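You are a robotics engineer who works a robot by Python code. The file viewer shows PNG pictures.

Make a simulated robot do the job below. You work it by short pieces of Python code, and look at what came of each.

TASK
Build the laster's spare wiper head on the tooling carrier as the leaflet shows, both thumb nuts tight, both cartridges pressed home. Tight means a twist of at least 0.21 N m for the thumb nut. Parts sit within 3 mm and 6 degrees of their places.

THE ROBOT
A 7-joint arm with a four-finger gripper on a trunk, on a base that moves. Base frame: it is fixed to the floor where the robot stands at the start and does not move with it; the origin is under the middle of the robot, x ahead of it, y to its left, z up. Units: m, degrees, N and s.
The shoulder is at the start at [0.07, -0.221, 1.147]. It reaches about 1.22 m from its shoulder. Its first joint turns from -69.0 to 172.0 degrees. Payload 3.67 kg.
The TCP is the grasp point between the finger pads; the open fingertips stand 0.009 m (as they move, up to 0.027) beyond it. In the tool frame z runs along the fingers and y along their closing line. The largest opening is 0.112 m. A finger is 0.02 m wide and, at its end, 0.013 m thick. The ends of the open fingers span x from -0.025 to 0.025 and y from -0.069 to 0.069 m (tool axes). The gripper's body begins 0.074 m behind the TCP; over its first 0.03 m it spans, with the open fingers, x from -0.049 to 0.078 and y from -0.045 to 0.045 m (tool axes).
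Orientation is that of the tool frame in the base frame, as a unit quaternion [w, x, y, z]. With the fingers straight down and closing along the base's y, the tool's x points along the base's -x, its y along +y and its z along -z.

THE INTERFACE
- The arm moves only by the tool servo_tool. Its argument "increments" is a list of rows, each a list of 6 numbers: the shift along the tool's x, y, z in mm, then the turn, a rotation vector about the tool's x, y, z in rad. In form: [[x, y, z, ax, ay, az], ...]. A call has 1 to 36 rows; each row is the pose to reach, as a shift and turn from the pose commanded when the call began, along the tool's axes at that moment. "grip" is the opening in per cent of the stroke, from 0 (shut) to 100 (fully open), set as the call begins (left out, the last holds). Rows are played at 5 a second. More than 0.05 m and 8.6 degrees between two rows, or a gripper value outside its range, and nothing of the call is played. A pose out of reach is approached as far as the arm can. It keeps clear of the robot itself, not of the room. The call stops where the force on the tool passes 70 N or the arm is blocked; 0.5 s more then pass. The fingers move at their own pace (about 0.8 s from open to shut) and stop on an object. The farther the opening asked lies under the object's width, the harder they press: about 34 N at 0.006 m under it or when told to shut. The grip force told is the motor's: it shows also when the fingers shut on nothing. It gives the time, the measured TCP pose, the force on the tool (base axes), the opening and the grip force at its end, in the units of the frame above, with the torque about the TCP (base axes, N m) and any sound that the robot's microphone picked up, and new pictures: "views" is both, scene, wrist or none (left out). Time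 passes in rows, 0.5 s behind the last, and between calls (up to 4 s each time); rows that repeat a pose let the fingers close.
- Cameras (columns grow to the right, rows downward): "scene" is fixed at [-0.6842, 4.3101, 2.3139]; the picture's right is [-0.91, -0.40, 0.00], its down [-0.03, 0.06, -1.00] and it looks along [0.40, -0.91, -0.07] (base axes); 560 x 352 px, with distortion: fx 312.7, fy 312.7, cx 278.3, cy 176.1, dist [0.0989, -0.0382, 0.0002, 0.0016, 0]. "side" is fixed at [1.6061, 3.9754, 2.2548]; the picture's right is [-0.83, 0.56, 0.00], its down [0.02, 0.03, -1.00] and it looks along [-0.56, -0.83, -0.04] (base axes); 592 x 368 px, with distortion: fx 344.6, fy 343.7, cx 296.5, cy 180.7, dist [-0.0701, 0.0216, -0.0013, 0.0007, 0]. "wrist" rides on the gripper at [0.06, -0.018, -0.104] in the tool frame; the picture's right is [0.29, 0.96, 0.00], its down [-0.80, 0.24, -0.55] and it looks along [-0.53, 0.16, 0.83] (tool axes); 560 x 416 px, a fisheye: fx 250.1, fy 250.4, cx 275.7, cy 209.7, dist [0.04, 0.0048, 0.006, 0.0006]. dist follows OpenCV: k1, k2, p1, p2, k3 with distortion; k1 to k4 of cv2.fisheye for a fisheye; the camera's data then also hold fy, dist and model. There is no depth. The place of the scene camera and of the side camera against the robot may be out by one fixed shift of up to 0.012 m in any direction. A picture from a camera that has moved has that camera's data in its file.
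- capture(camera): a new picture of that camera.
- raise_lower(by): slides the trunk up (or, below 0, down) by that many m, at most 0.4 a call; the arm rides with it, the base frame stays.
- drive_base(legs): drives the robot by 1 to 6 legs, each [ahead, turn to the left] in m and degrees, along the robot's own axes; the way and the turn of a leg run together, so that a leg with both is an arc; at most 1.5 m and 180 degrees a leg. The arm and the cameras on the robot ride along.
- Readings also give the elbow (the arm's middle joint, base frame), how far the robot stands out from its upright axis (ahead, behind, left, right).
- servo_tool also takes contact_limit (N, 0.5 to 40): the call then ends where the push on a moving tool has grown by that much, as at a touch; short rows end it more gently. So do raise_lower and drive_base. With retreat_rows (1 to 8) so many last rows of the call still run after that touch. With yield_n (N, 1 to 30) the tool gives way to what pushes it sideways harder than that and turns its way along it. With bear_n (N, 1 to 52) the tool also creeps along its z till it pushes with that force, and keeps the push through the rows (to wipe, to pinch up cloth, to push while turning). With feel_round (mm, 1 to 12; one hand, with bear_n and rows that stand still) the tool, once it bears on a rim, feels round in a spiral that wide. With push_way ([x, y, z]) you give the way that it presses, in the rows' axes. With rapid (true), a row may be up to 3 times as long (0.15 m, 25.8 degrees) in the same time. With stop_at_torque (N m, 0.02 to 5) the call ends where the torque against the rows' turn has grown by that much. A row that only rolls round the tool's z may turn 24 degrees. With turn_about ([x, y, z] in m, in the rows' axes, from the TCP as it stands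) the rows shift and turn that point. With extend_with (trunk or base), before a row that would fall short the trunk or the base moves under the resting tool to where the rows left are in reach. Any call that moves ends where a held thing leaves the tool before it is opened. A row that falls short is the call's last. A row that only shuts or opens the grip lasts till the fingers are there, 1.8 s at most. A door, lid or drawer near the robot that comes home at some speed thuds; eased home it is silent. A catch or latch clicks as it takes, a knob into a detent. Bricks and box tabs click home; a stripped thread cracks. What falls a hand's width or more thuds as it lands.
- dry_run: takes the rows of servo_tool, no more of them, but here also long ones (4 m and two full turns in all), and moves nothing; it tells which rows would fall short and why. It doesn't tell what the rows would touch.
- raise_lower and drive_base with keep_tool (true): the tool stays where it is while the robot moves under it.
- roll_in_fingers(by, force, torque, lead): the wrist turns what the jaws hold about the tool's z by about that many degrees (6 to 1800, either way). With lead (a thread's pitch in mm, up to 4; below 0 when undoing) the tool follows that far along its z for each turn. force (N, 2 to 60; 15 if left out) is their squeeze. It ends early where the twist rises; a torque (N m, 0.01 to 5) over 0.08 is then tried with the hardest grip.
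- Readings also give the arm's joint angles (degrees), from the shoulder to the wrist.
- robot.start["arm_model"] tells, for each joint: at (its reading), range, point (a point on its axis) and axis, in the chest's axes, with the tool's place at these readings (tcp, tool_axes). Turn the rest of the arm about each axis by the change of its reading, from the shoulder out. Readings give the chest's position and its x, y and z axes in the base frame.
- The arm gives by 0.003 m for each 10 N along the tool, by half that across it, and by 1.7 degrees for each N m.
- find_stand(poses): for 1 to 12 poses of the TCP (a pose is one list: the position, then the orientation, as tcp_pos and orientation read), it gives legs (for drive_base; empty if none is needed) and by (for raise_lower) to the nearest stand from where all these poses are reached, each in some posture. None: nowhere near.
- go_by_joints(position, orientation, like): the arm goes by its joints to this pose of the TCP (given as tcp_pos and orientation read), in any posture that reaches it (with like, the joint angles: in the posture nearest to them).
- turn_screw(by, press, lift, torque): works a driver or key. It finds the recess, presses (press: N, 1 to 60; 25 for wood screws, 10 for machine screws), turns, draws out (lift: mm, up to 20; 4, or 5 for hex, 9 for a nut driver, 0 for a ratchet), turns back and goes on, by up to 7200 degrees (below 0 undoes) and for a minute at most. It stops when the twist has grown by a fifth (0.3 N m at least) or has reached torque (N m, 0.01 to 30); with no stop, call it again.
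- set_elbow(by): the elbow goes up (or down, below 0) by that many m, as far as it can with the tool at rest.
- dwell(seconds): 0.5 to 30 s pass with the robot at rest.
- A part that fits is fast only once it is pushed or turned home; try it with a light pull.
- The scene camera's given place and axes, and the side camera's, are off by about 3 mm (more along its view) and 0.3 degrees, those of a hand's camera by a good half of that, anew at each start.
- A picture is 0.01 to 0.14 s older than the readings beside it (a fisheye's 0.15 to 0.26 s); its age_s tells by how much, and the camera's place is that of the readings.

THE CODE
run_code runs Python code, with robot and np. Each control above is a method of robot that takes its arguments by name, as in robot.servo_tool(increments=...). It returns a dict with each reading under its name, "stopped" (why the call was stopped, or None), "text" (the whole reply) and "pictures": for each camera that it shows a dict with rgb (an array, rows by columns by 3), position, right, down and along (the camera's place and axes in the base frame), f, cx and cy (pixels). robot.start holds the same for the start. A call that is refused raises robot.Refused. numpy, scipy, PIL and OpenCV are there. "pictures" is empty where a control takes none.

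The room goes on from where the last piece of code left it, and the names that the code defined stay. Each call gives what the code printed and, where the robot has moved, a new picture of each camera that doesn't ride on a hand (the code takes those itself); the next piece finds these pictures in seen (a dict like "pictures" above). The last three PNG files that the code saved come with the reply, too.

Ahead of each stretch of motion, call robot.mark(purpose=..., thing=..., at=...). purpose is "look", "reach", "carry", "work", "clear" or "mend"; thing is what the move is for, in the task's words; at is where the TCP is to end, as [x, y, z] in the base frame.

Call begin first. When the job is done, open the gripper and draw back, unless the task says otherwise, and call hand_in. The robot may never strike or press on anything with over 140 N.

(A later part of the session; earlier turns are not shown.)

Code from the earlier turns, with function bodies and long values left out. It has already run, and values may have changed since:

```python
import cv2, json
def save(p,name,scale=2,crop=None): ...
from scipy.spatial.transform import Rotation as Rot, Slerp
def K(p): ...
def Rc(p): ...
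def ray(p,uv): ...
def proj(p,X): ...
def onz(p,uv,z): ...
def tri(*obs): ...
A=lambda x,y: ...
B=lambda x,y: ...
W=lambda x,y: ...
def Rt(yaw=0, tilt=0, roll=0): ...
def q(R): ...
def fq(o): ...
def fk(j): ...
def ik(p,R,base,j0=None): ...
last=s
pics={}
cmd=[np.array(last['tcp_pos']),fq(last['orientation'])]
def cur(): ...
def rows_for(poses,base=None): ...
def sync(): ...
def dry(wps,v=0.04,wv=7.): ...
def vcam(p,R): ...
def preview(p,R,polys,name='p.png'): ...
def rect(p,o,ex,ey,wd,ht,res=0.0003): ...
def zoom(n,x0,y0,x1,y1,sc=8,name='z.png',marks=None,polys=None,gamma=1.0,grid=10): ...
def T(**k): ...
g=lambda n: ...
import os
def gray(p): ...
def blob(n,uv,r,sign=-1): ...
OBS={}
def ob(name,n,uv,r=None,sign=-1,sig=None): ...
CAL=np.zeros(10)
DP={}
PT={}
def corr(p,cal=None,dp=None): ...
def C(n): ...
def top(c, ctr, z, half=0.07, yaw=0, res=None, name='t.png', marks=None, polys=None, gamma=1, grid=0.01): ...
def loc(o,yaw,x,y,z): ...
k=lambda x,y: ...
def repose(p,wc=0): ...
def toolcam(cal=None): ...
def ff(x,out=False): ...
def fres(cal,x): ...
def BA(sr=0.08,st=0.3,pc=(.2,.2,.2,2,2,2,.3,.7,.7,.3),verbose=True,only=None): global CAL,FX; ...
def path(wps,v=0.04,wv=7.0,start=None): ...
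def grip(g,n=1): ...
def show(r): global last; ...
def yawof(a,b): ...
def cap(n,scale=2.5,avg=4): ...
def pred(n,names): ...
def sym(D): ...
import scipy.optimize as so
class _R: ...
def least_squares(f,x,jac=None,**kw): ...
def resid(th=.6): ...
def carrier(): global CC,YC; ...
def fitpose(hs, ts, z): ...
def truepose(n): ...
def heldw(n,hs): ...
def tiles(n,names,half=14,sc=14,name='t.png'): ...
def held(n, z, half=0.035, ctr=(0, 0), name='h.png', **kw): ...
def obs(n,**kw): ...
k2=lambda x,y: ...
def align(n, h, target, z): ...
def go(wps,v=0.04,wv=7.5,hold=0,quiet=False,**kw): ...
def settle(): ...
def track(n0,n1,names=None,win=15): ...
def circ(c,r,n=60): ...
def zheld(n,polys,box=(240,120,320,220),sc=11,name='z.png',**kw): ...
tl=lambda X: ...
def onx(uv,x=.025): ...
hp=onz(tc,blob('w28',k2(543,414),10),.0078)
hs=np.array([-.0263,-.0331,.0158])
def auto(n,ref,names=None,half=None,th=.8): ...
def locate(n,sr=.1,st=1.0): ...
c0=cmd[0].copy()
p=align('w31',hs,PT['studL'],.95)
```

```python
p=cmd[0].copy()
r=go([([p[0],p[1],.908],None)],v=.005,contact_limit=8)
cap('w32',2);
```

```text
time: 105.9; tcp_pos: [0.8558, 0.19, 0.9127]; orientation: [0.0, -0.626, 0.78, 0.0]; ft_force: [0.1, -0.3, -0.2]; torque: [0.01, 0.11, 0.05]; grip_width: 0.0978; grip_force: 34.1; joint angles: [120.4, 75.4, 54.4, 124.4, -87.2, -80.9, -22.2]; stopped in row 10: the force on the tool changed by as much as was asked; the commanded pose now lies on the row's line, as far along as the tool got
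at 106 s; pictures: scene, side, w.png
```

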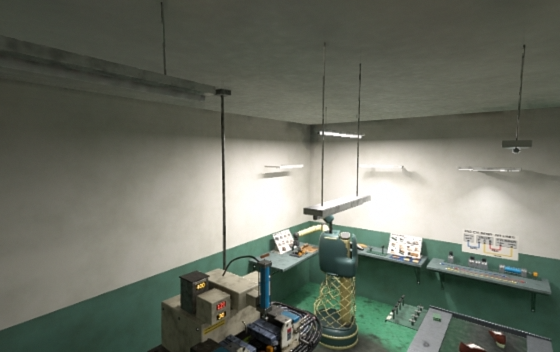

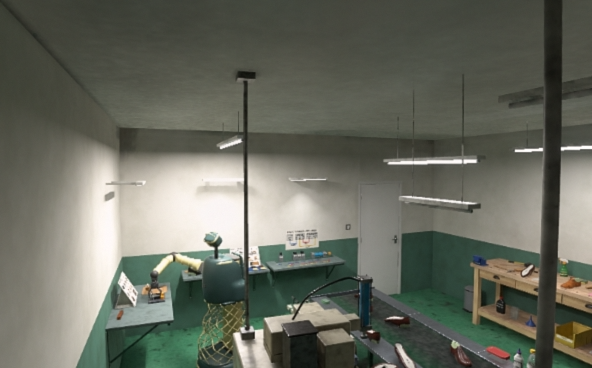

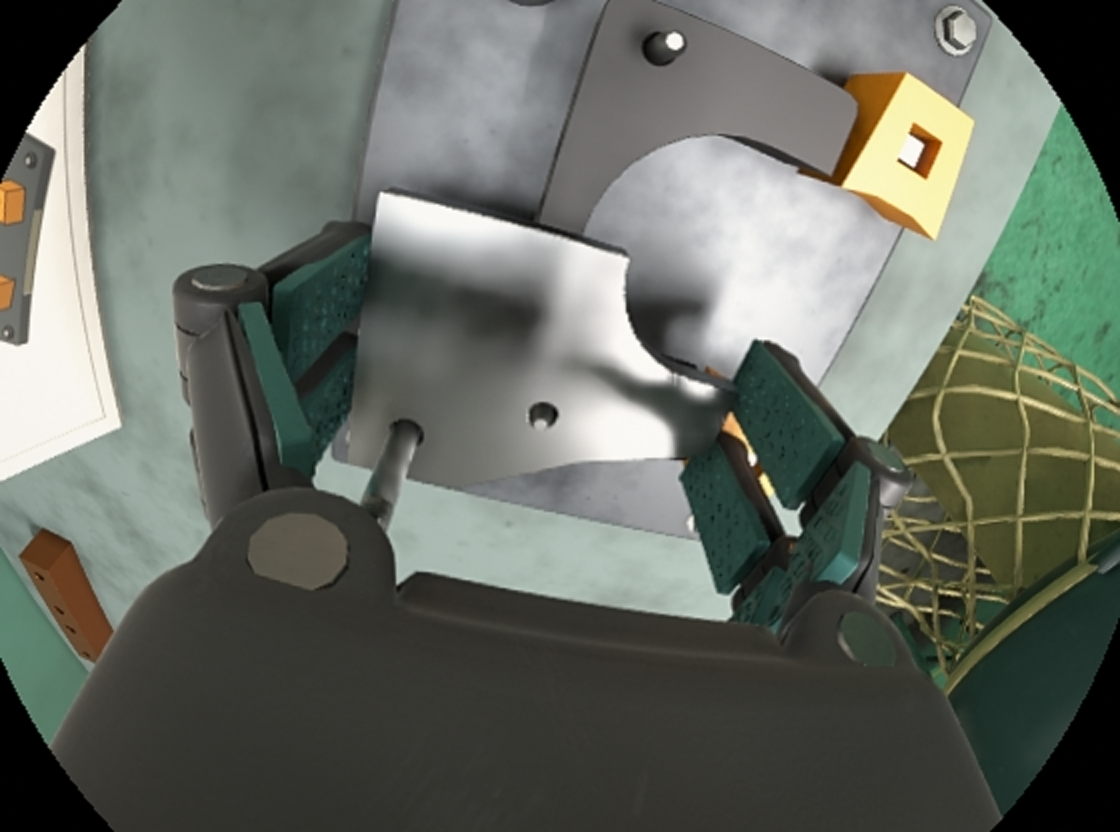

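```python
a=onz(C('w27'),k(547,16),.8677);b=onz(C('w27'),k(813,41),.8677);yWR=yawof(a,b);print(a,b,yWR,np.linalg.norm(a-b))
wRp=loc(a,yWR,-.050,-.045,.8677);print(wRp,loc(wRp,yWR,.034,-.016,0),PT['wRh'])
assert np.linalg.norm((loc(wRp,yWR,.034,-.016,0)-PT['wRh'])[:2])<.005
pW=loc(wRp,yWR,.0012,.0105,.876)
robot.mark(purpose='clear',thing='left wiper plate',at=[0.857,0.19,.985])
grip(100)
robot.mark(purpose='reach',thing='right wiper plate (step 5)',at=list(pW))
go([([cmd[0][0],cmd[0][1],.98],None),([.82,.10,.99],None),(pW+[.012,.03,.075],Rt(yWR+90)),(pW+[0,0,.035],None)]);settle();print(last['elbow'],last['chest position'])
cap('w33',2.5);top('w33',wRp,.8677,.07,yWR,name='b.png');
```

```text
[ 0.7478 -0.1833  0.8677] [ 0.6919 -0.1733  0.8677] -10.17927038331733 0.056821326201087125
[ 0.6906 -0.2188  0.8677] [ 0.7213 -0.2405  0.    ] [ 0.7218 -0.239   0.8688]
time: 106.5; tcp_pos: [0.8556, 0.1903, 0.9122]; orientation: [-0.001, -0.626, 0.78, -0.002]; ft_force: [-0.7, -0.3, -0.1]; mean force: [0.25, -0.33, -0.09]; torque: [0.0, 0.01, 0.0]; grip_width: 0.1115; grip_force: 0.1; joint angles: [120.4, 75.3, 54.4, 124.5, -87.6, -81.0, -21.9]
time: 110.7; tcp_pos: [0.6924, -0.2065, 0.9138]; orientation: [0.0, -0.641, 0.767, -0.004]; ft_force: [0.3, -0.7, 0.9]; torque: [-0.02, 0.02, 0.02]; grip_width: 0.1115; grip_force: 0.0; joint angles: [114.1, 118.2, 76.1, 115.1, -98.0, -101.2, -73.5]
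err mm [-1.3  2.1  2.8] deg [-0.35 -0.29 -0.05]
time: 111.2; tcp_pos: [0.6926, -0.2064, 0.9135]; orientation: [0.0, -0.642, 0.767, -0.004]; ft_force: [0.1, 0.7, 0.0]; mean force: [-0.22, -0.14, -0.05]; torque: [0.0, 0.02, 0.0]; grip_width: 0.1115; grip_force: 0.1; joint angles: [114.1, 118.1, 75.8, 114.4, -97.9, -100.9, -74.1]
[0.2205, -0.2134, 1.0506] [0.2306, 0.4886, 1.1465]
at 111 s; pictures: scene, side, w.png, b.png
```

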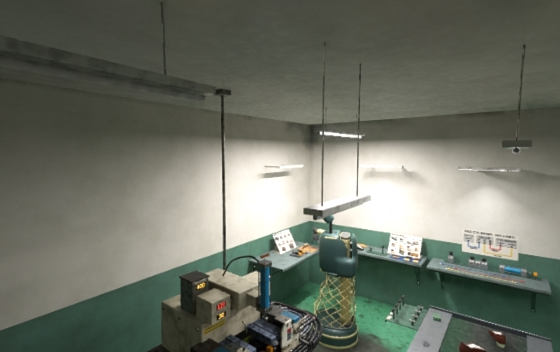

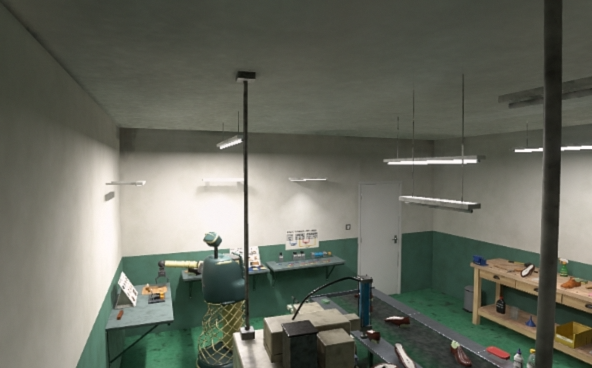

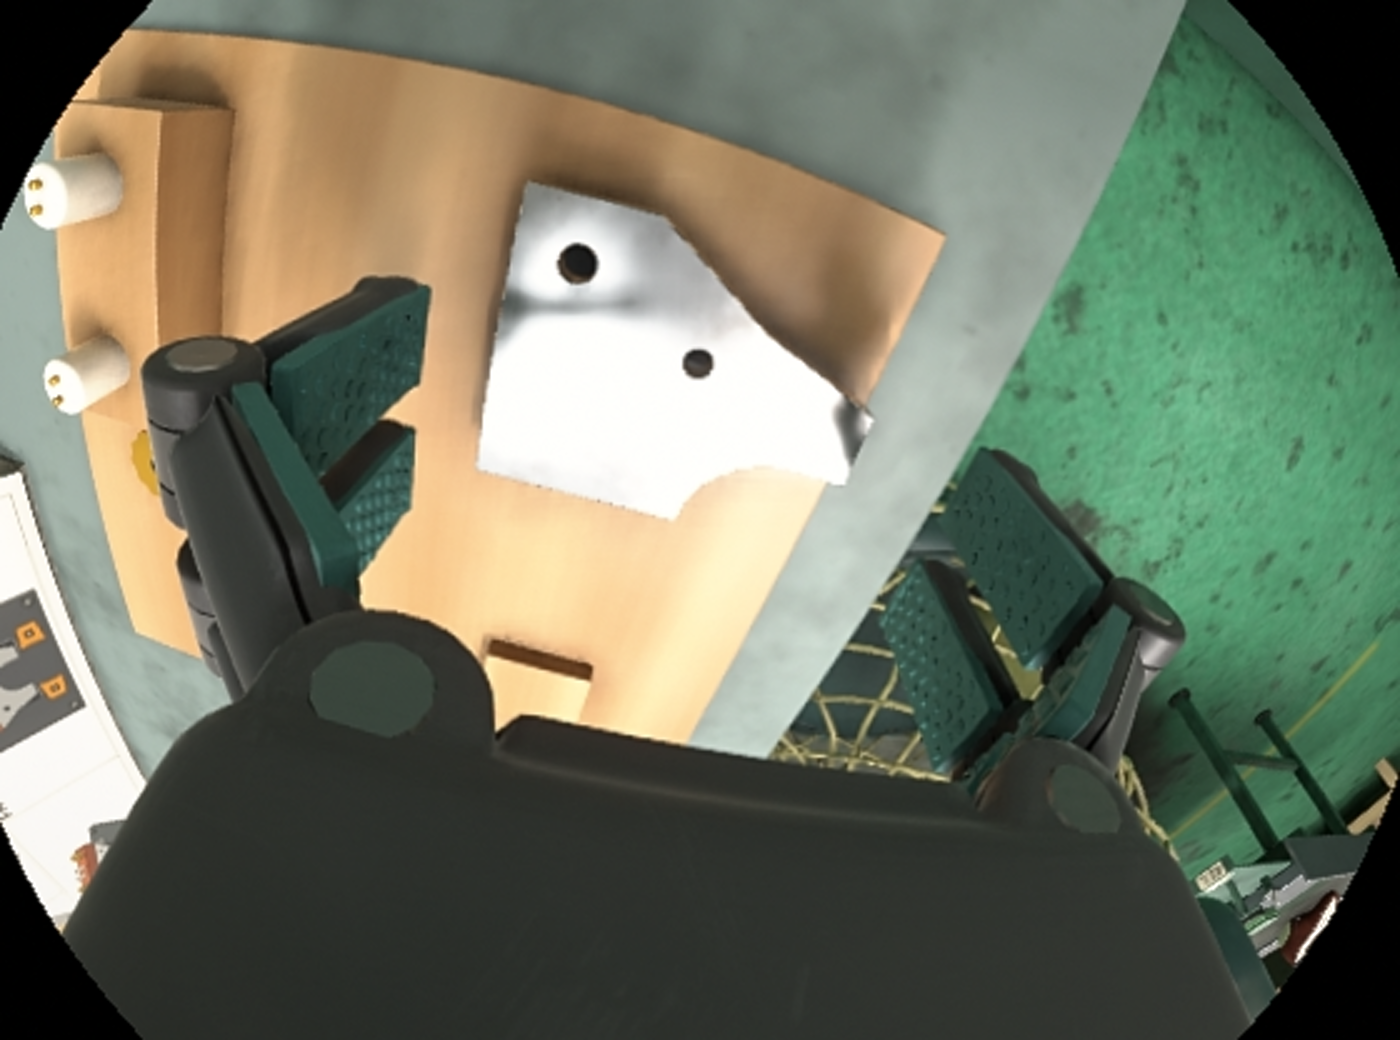

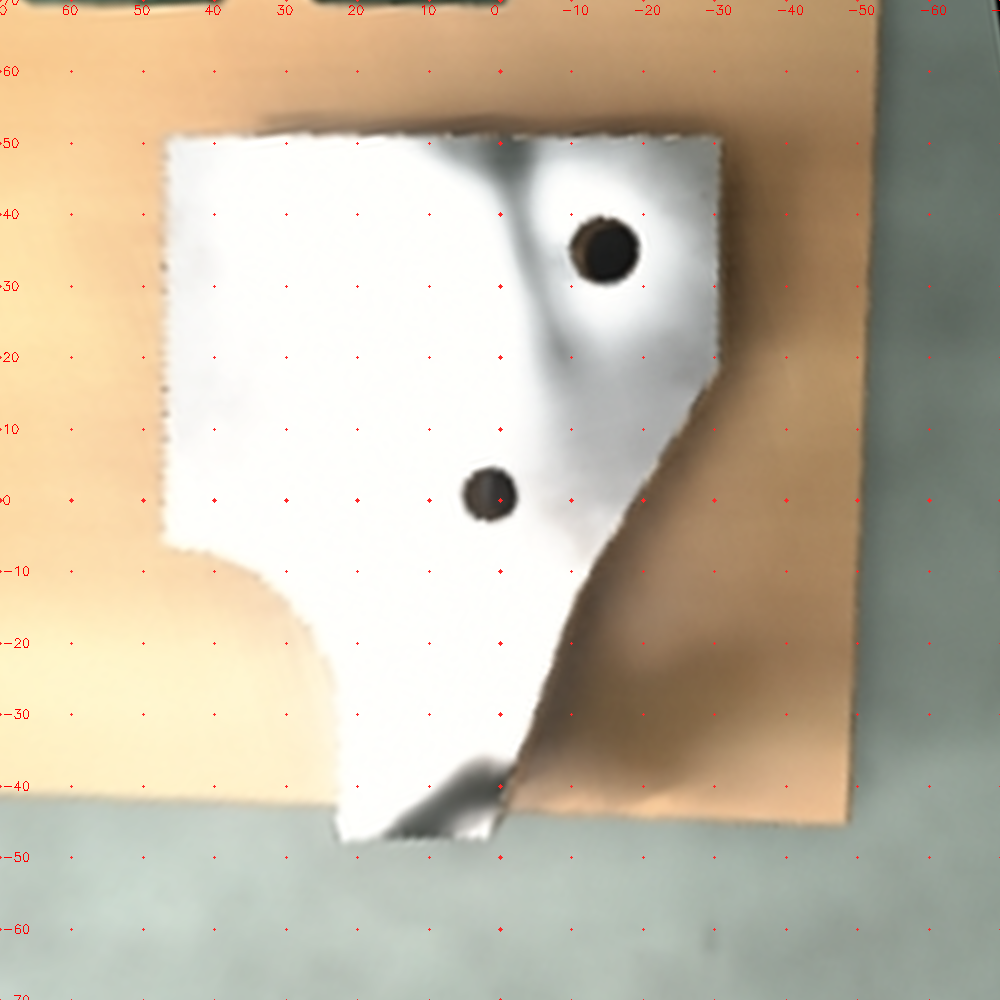

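```python
cmd[0]=cur()[0]-[0,0,.0012];cmd[1]=Rot.from_rotvec([-.18,-.15,-.05],degrees=True)*cmd[1]
r=go([(loc(wRp,yWR,.0021,.0116,.8756),Rt(yWR+90))],v=.015)
assert not r['stopped']
r=grip(75);assert .095<r['grip_width']<.1
cap('w34',2);save(pics['w34'],'a.png',1.5)
y=YC+90;hs=np.array([.0265,-.0329,.0078]);p=PT['studR']-Rt(y).apply(hs);p[2]=.973
robot.mark(purpose='carry',thing='right wiper plate onto its stud and pin',at=[p[0],p[1],.912])
go([(cmd[0]+[0,0,.04],None),([.76,-.04,.99],None),(p+[-.008,-.02,.02],Rt(y)),(p,None)],v=.035);settle()
cap('w35');held('w35',.0078,.065);
```

```text
time: 112.6; tcp_pos: [0.6942, -0.2076, 0.8735]; orientation: [0.0, -0.642, 0.767, -0.001]; ft_force: [0.8, 0.2, 0.4]; torque: [-0.01, -0.01, 0.01]; grip_width: 0.1115; grip_force: 0.1; joint angles: [113.0, 118.4, 72.2, 114.1, -99.4, -96.6, -74.1]
err mm [-0.5  0.1 -2.1] deg [-0.09 -0.07  0.04]
time: 113.8; tcp_pos: [0.694, -0.2089, 0.8761]; orientation: [0.0, -0.642, 0.767, 0.0]; ft_force: [1.8, -0.5, 1.0]; mean force: [0.44, -0.14, 0.49]; torque: [0.07, 0.02, 0.02]; grip_width: 0.098; grip_force: 34.2; joint angles: [112.9, 118.3, 72.2, 113.8, -99.2, -96.7, -74.3]
time: 117.5; tcp_pos: [0.8413, 0.1179, 0.9713]; orientation: [-0.001, -0.628, 0.778, 0.001]; ft_force: [0.0, -0.9, -2.8]; torque: [0.03, 0.05, 0.01]; grip_width: 0.098; grip_force: 33.2; joint angles: [113.9, 84.8, 71.0, 123.5, -85.5, -93.0, -30.5]
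err mm [-0.5 -2.1 -1.7] deg [0.02 0.16 0.16]
time: 118.0; tcp_pos: [0.8412, 0.118, 0.9714]; orientation: [-0.001, -0.628, 0.778, 0.001]; ft_force: [1.2, -0.1, -3.2]; mean force: [-0.09, -0.45, -3.19]; torque: [0.0, 0.05, 0.01]; grip_width: 0.098; grip_force: 34.3; joint angles: [113.9, 84.8, 71.0, 123.5, -85.5, -93.0, -30.5]
at 118 s; pictures: scene, side, a.png, w.png, h.png
```

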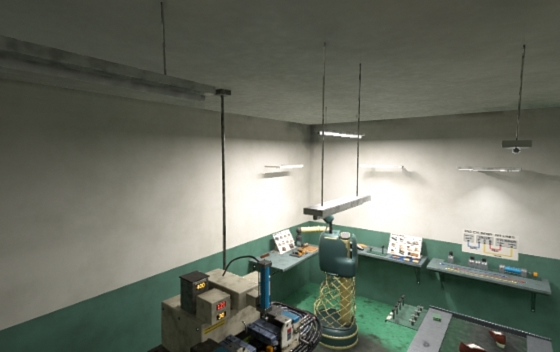

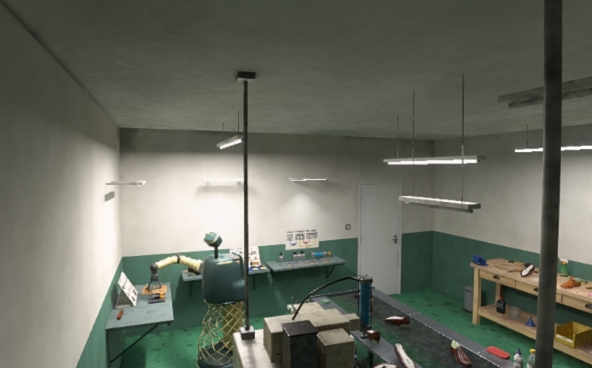

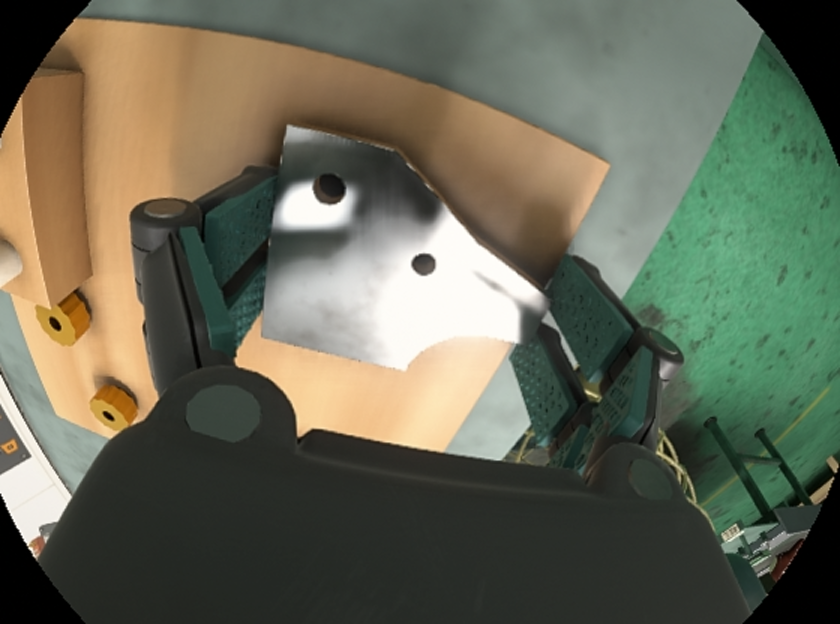

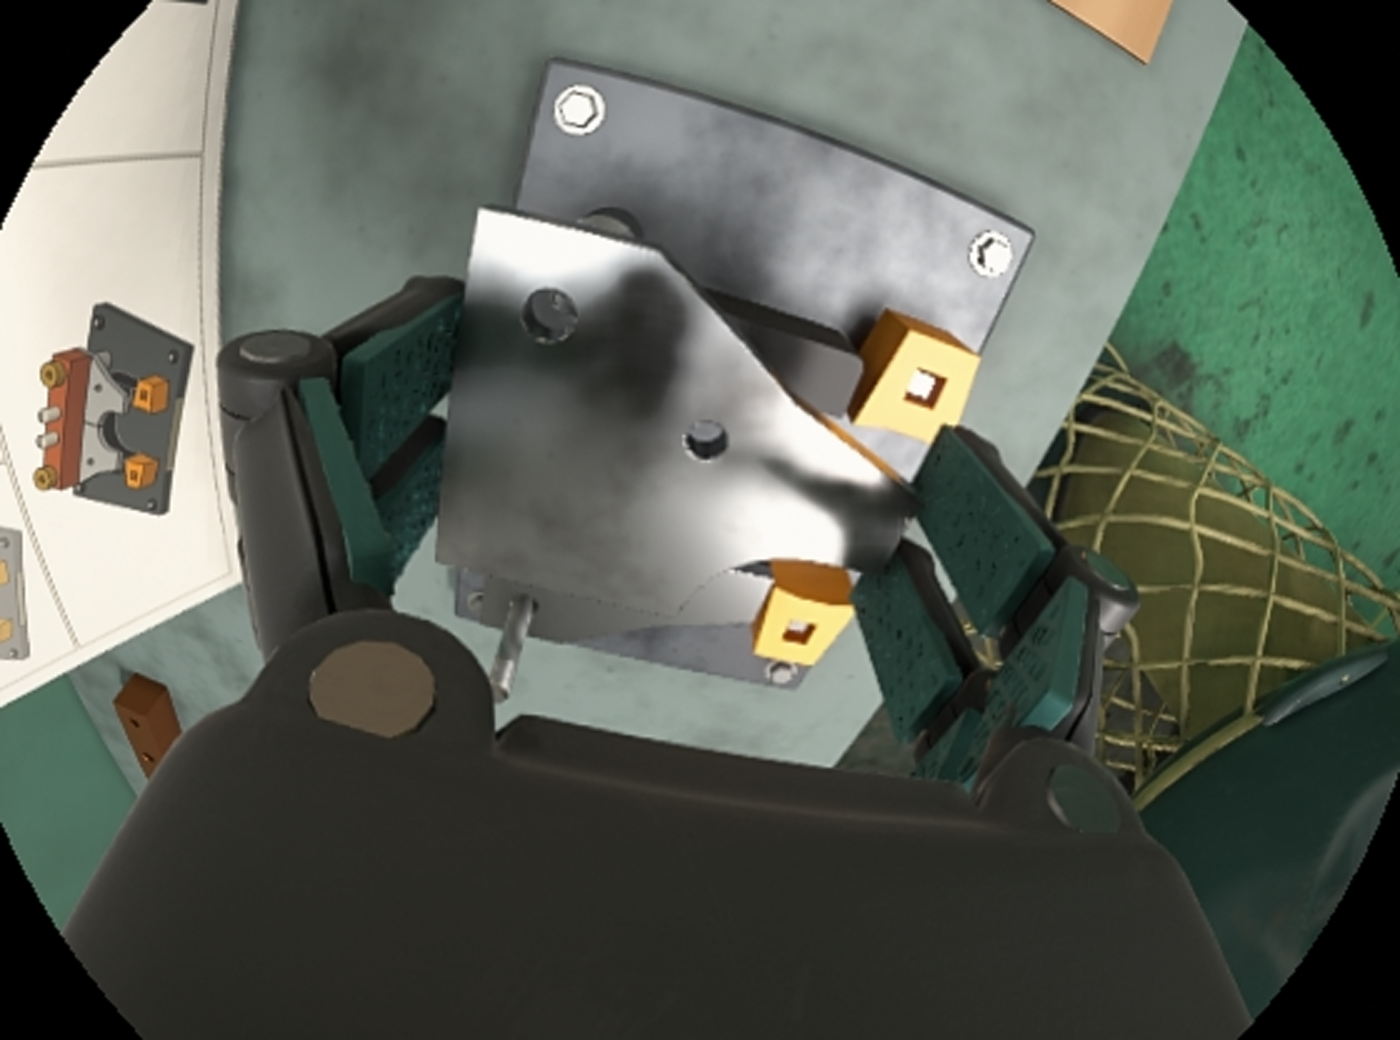

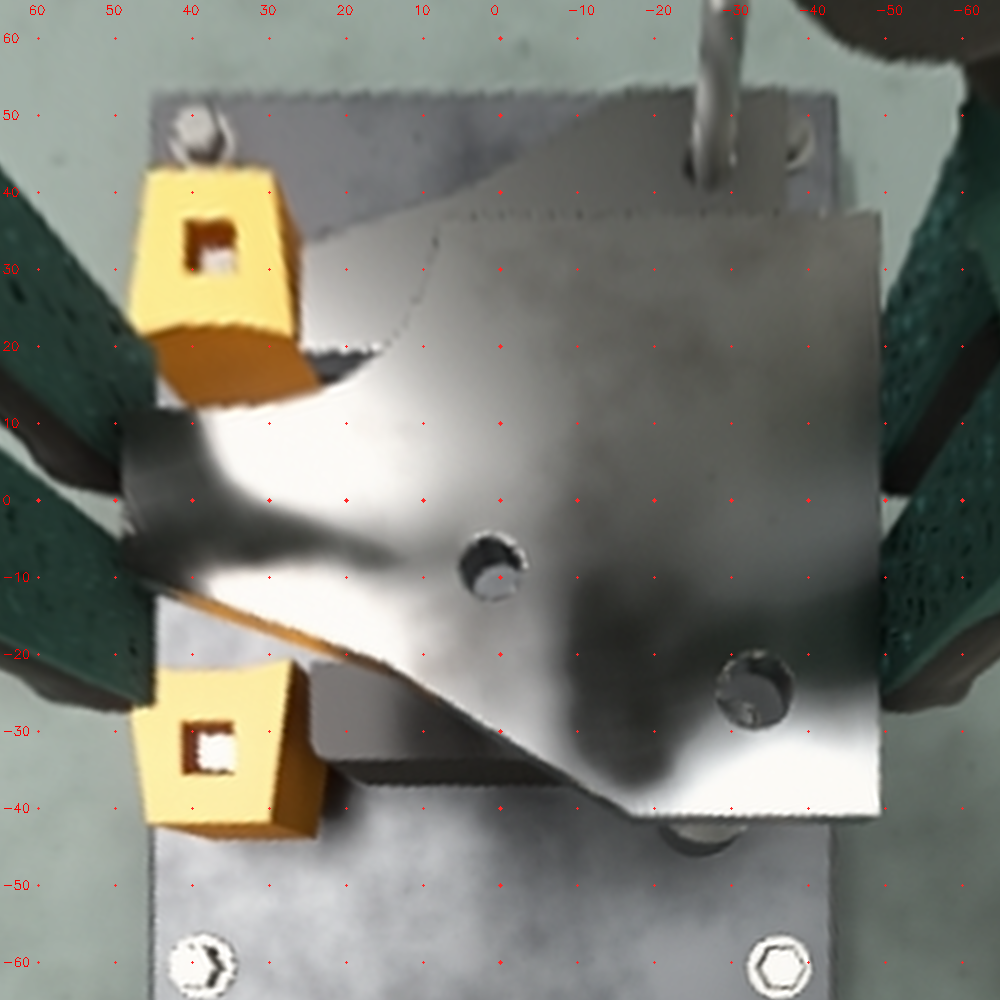

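```python
auto('w35','w10',['washFR']);auto('w35','w29',['postR']);ob('washRR','w35',k(579.5,110),sig=.3);ob('trayFL','w35',k(1147,63));ob('washFL','w35',k(781,672))
BA(sr=.1,st=.8,only=['wash']);resid(.8)
hs=np.array([.0248,-.0330,.0155]);hp=np.array([.0088,.0008,.0155])
p=align('w35',hs,PT['studR'],.969);print((heldw('w35',hp)-PT['pinR'])*1000)
r=go([(p,None),([p[0],p[1],.957],None)],v=.004,contact_limit=7)
cap('w36',2);auto('w36','w35');locate('w36');p=align('w36',hs,PT['studR'],.954);print((heldw('w36',hp)-PT['pinR'])*1000)
tp,tR=truepose('w36');zheld('w36',[circ([*hs[:2],.0075],.005),tl(circ(PT['studR'],.003))],(195,100,245,150),16)
```

```text
washFR 0.86 [-0.2  0.3] | 
postR 0.84 [-0.4  0.6] | 
cost 128 dof 370
CAL [ 0.05 -0.13  0.03 -0.8   2.49  2.35  0.08 -0.4  -0.33 -0.1 ] +- [0.09 0.1  0.04 0.2  0.15 0.55 0.13 0.49 0.42 0.1 ]
w30 [ 0.02  0.01  0.06 -0.66  0.11  0.34] rms 0.06
w31 [-0.04  0.02 -0.08  1.07 -0.33 -0.19] rms 0.08
w35 [-0.03 -0.02 -0.01  0.26 -0.3  -0.1 ] rms 0.15
washRL [0.9224 0.241  0.8699] [0.3 0.3 0.6]
washFR [0.743  0.0754 0.8699] [0.3 0.3 0.6]
washFL [0.7857 0.2709 0.8699] [0.3 0.3 0.6]
washRR [0.8797 0.0455 0.8699] [0.3 0.3 0.6]
res pinL w0 [-0.7  1.3]
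res leafBL w4 [-0.9 -0.2]
res studL w20 [1.  0.2]
offset mm [ 0.25 -0.68  6.93] true-cmd [-0.33 -2.32 -1.73] rot [-0.02  0.14  0.15]
[ 0.2314 -0.641  46.0157]
time: 119.6; tcp_pos: [0.8421, 0.117, 0.9582]; orientation: [-0.001, -0.628, 0.778, 0.001]; ft_force: [-0.4, 1.6, -3.3]; torque: [0.0, 0.04, 0.01]; grip_width: 0.098; grip_force: 33.8; joint angles: [113.1, 85.0, 70.0, 123.6, -86.5, -91.6, -30.6]
err mm [ 0.8 -1.3  1.2] deg [0.02 0.16 0.16]
washFR 0.89 [ 0.6 -0.8] | postR 0.98 [ 0.8 -0.8] | washRR 0.97 [ 0.8 -0.8] | trayFL 0.99 [ 0.7 -0.9] | washFL 0.93 [0.8 0.3] | 
w36 ['washFR', 'postR', 'washRR', 'trayFL', 'washFL'] [-0.06  0.01 -0.01 -0.83  1.   -0.39] res px 0.48
offset mm [-0.   -0.43 -6.59] true-cmd [ 0.01 -0.42  0.75] rot [-0.05  0.17  0.15]
[-0.0157 -0.3925 32.5005]
at 120 s; pictures: scene, side, w.png, z.png
```

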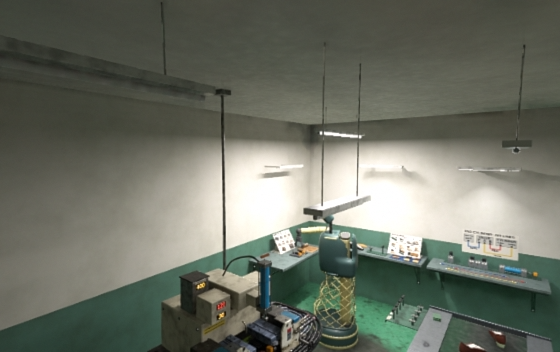

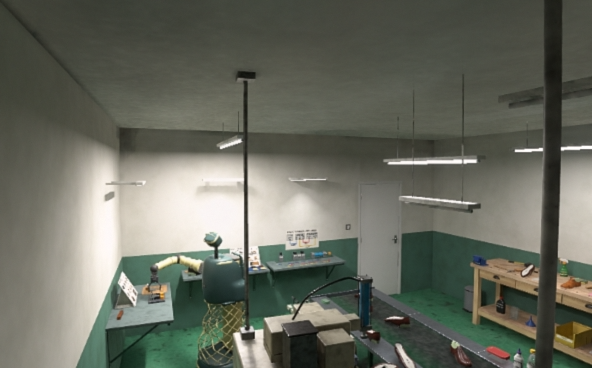

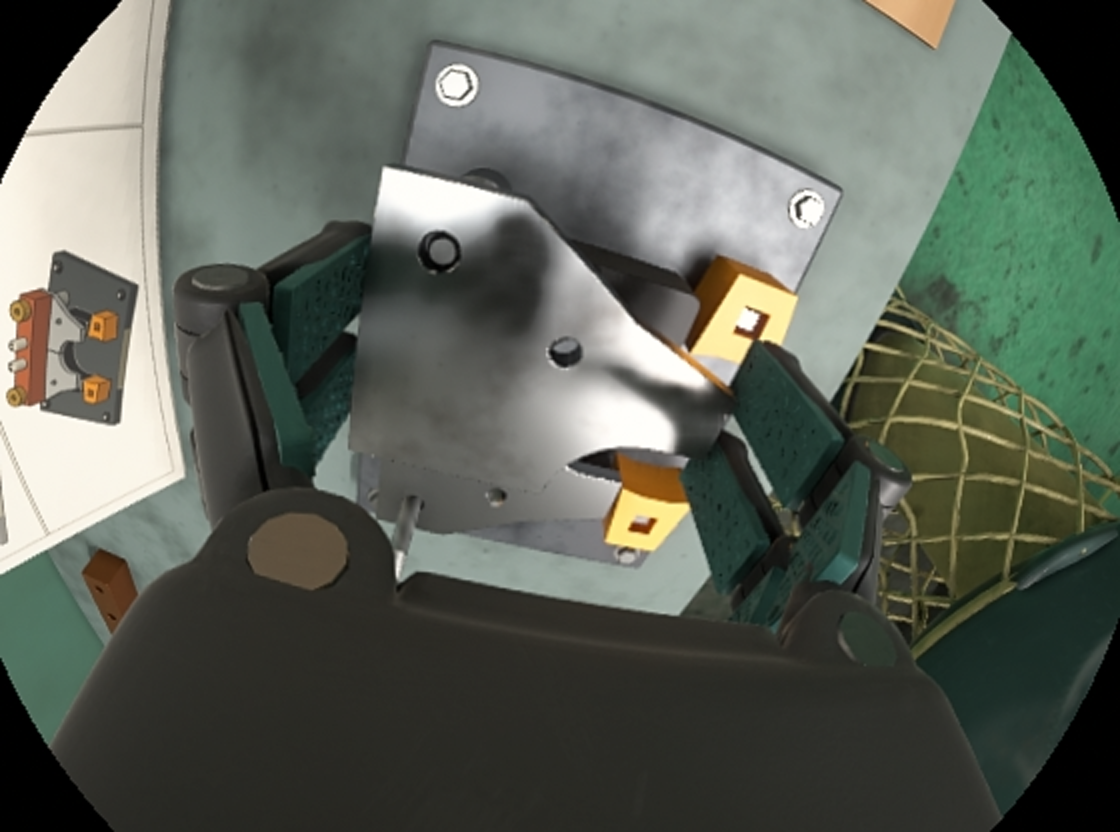

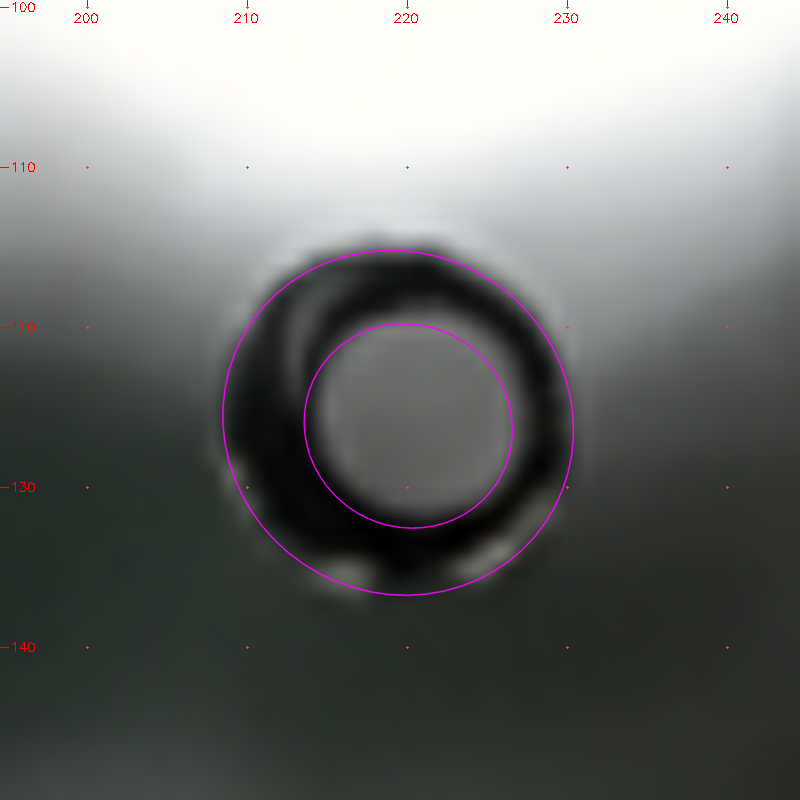

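```python
p=p+[-.0003,-.0002,0]
r=go([(p,None),([p[0],p[1],.908],None)],v=.005,contact_limit=8)
cap('w37',2);
```

```text
time: 121.0; tcp_pos: [0.8413, 0.1182, 0.9482]; orientation: [0.0, -0.627, 0.779, 0.0]; ft_force: [-0.2, -0.3, -3.7]; torque: [0.0, 0.03, 0.0]; grip_width: 0.098; grip_force: 34.2; joint angles: [112.8, 85.0, 69.1, 123.9, -87.4, -90.5, -30.3]; stopped in row 5: the force on the tool changed by as much as was asked; the commanded pose now lies on the row's line, as far along as the tool got
at 121 s; pictures: scene, side, w.png
```

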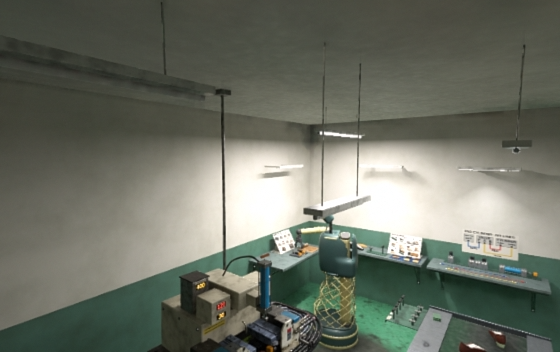

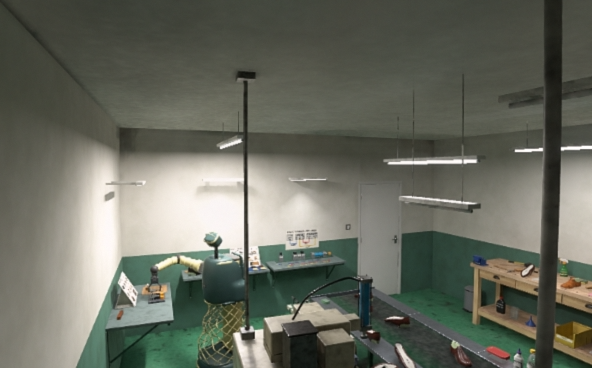

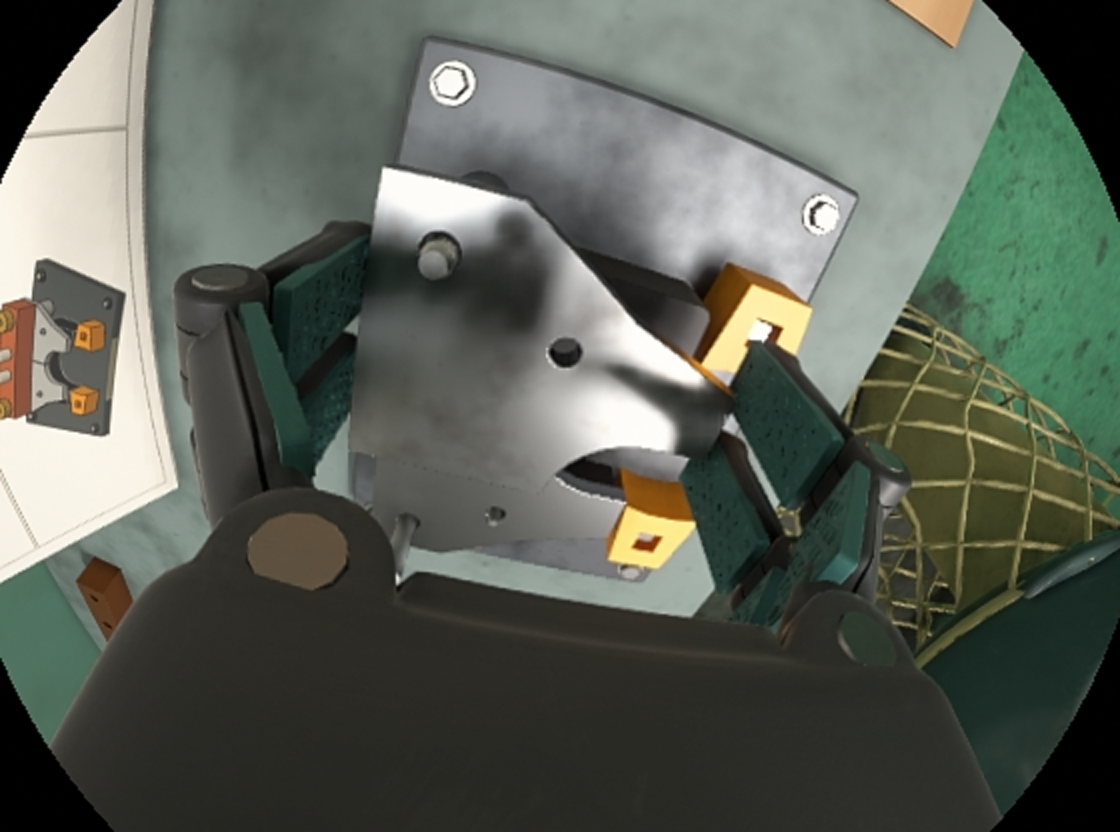

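```python
cap('w37',2);auto('w37','w35',['washFR','washRR','trayFL']);locate('w37');p=align('w37',hs,PT['studR'],.948)
assert np.linalg.norm((p-cmd[0])[:2])<.0006
r=go([([p[0],p[1],cmd[0][2]-.0003],None),([p[0],p[1],.908],None)],v=.005,contact_limit=10)
cap('w38',2);
```

```text
washFR 0.91 [-1.3  0.7] | washRR 0.96 [-0.2  0.1] | trayFL 0.99 [-1.9  0. ] | 
w37 ['washFR', 'washRR', 'trayFL'] [ 0.02 -0.06  0.05  0.35 -0.31 -1.2 ] res px 0.21
offset mm [  0.43  -0.43 -17.25] true-cmd [ 0.72 -0.2  -1.19] rot [ 0.02 -0.06  0.05]
Traceback (most recent call last):
  File "code82", line 3, in <module>
    assert np.linalg.norm((p-cmd[0])[:2])<.0006
           ^^^^^^^^^^^^^^^^^^^^^^^^^^^^^^^^^^^^
AssertionError
at 121 s; pictures: w.png
```

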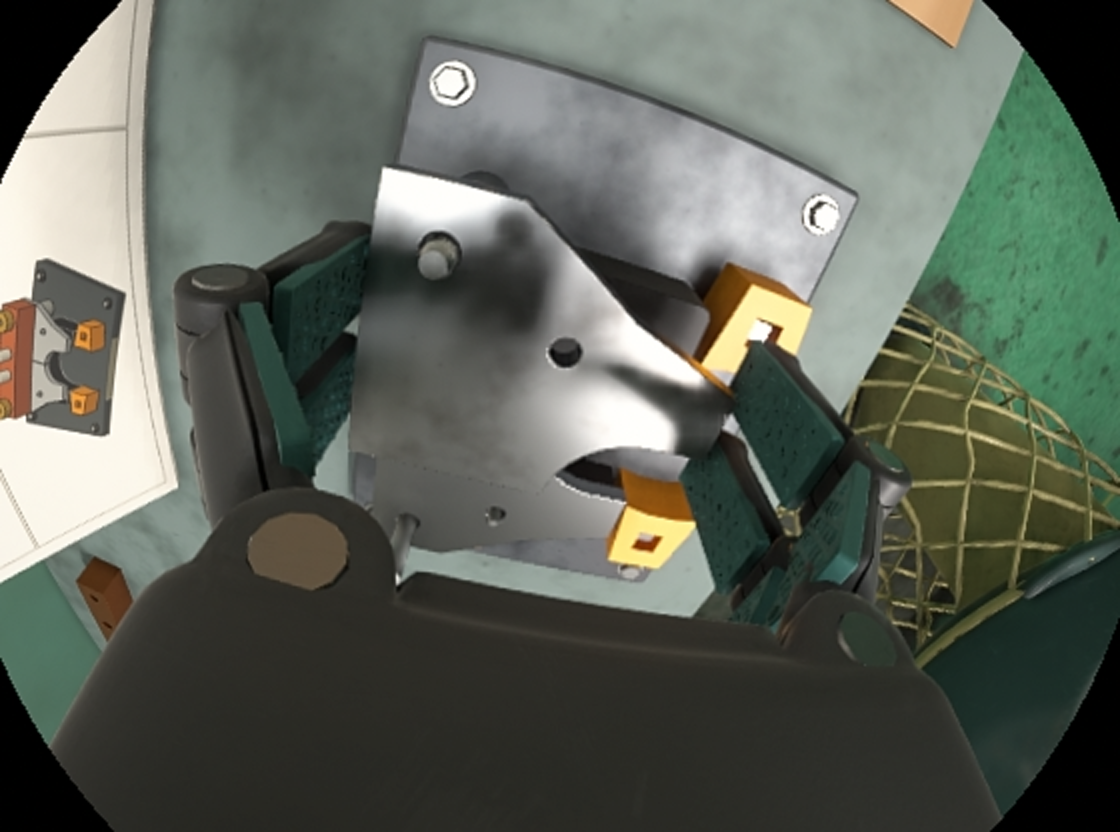

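```python
p=p+[-.0002,0,0]
r=go([([p[0],p[1],cmd[0][2]-.002],None),([p[0],p[1],.907],None)],v=.005,contact_limit=9)
cap('w38',2);
```

```text
time: 123.7; tcp_pos: [0.8397, 0.1182, 0.9126]; orientation: [-0.004, -0.629, 0.777, 0.004]; ft_force: [0.2, -1.1, -2.0]; torque: [0.02, 0.16, 0.08]; grip_width: 0.098; grip_force: 34.2; joint angles: [111.0, 84.8, 66.5, 123.8, -89.5, -87.2, -30.5]; stopped in row 10: the force on the tool changed by as much as was asked; the commanded pose now lies on the row's line, as far along as the tool got
resync
at 124 s; pictures: scene, side, w.png
```

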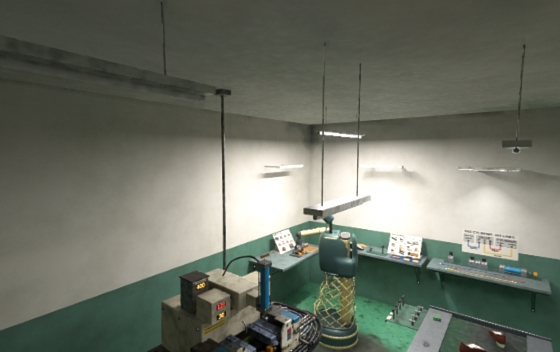

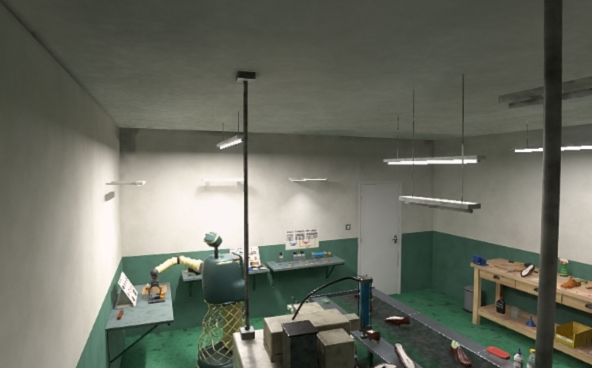

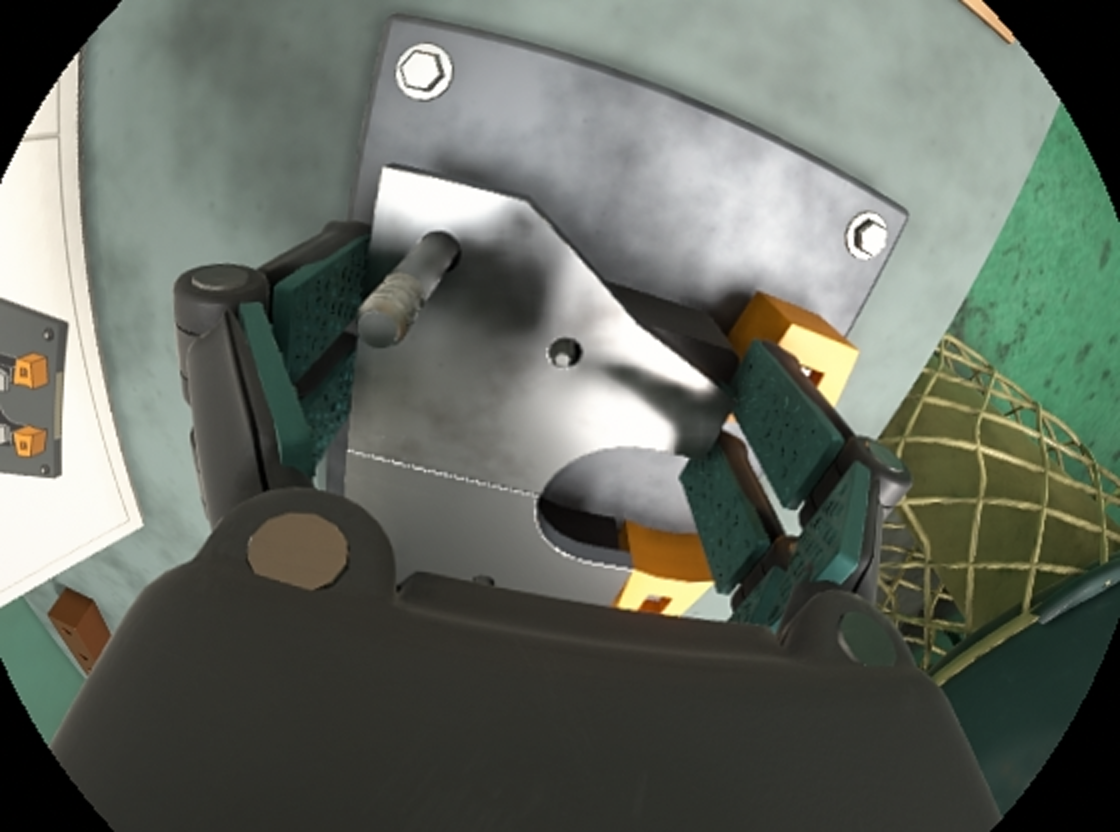

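```python
cmd[0]=np.array([p[0],p[1],.912]);cmd[1]=Rt(YC+90)
robot.mark(purpose='clear',thing='right wiper plate',at=[p[0],p[1],.985])
grip(100)
go([([p[0],p[1],.97],None),([p[0]+.006,p[1]+.02,.985],None)]);cap('w39');save(pics['w39'],'a.png',2.5)
yBar=yawof(PT['bar4'],PT['bar1']);cBar=(PT['bar4']+PT['bar1'])/2;pB=np.r_[cBar[:2],.886];print(yBar,cBar)
robot.mark(purpose='reach',thing='brown bar (step 6)',at=list(pB))
wp=[([.95,.28,1.0],None),([1.19,.432,.96],Rt(yBar)),(pB+[0,0,.037],None)]
dry(wp)
```

```text
time: 124.5; tcp_pos: [0.8395, 0.1179, 0.913]; orientation: [0.001, -0.626, 0.78, -0.001]; ft_force: [-0.5, -0.7, 0.1]; mean force: [0.61, -0.33, -0.71]; torque: [-0.02, 0.0, 0.01]; grip_width: 0.1117; grip_force: 0.1; joint angles: [111.0, 85.1, 66.5, 124.2, -90.2, -87.0, -29.9]
time: 125.6; tcp_pos: [0.8459, 0.1387, 0.9842]; orientation: [0.0, -0.626, 0.78, -0.002]; ft_force: [0.0, -0.3, 0.9]; torque: [-0.01, -0.02, -0.02]; grip_width: 0.1117; grip_force: 0.0; joint angles: [116.2, 82.3, 69.5, 123.8, -84.4, -92.8, -27.6]
err mm [-1.2  0.4 -0.8] deg [-0.18 -0.14 -0.16]
72.88756461986759 [1.2301 0.4407 0.8796]
every row is in reach
at 126 s; pictures: scene, side, w.png, a.png
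```

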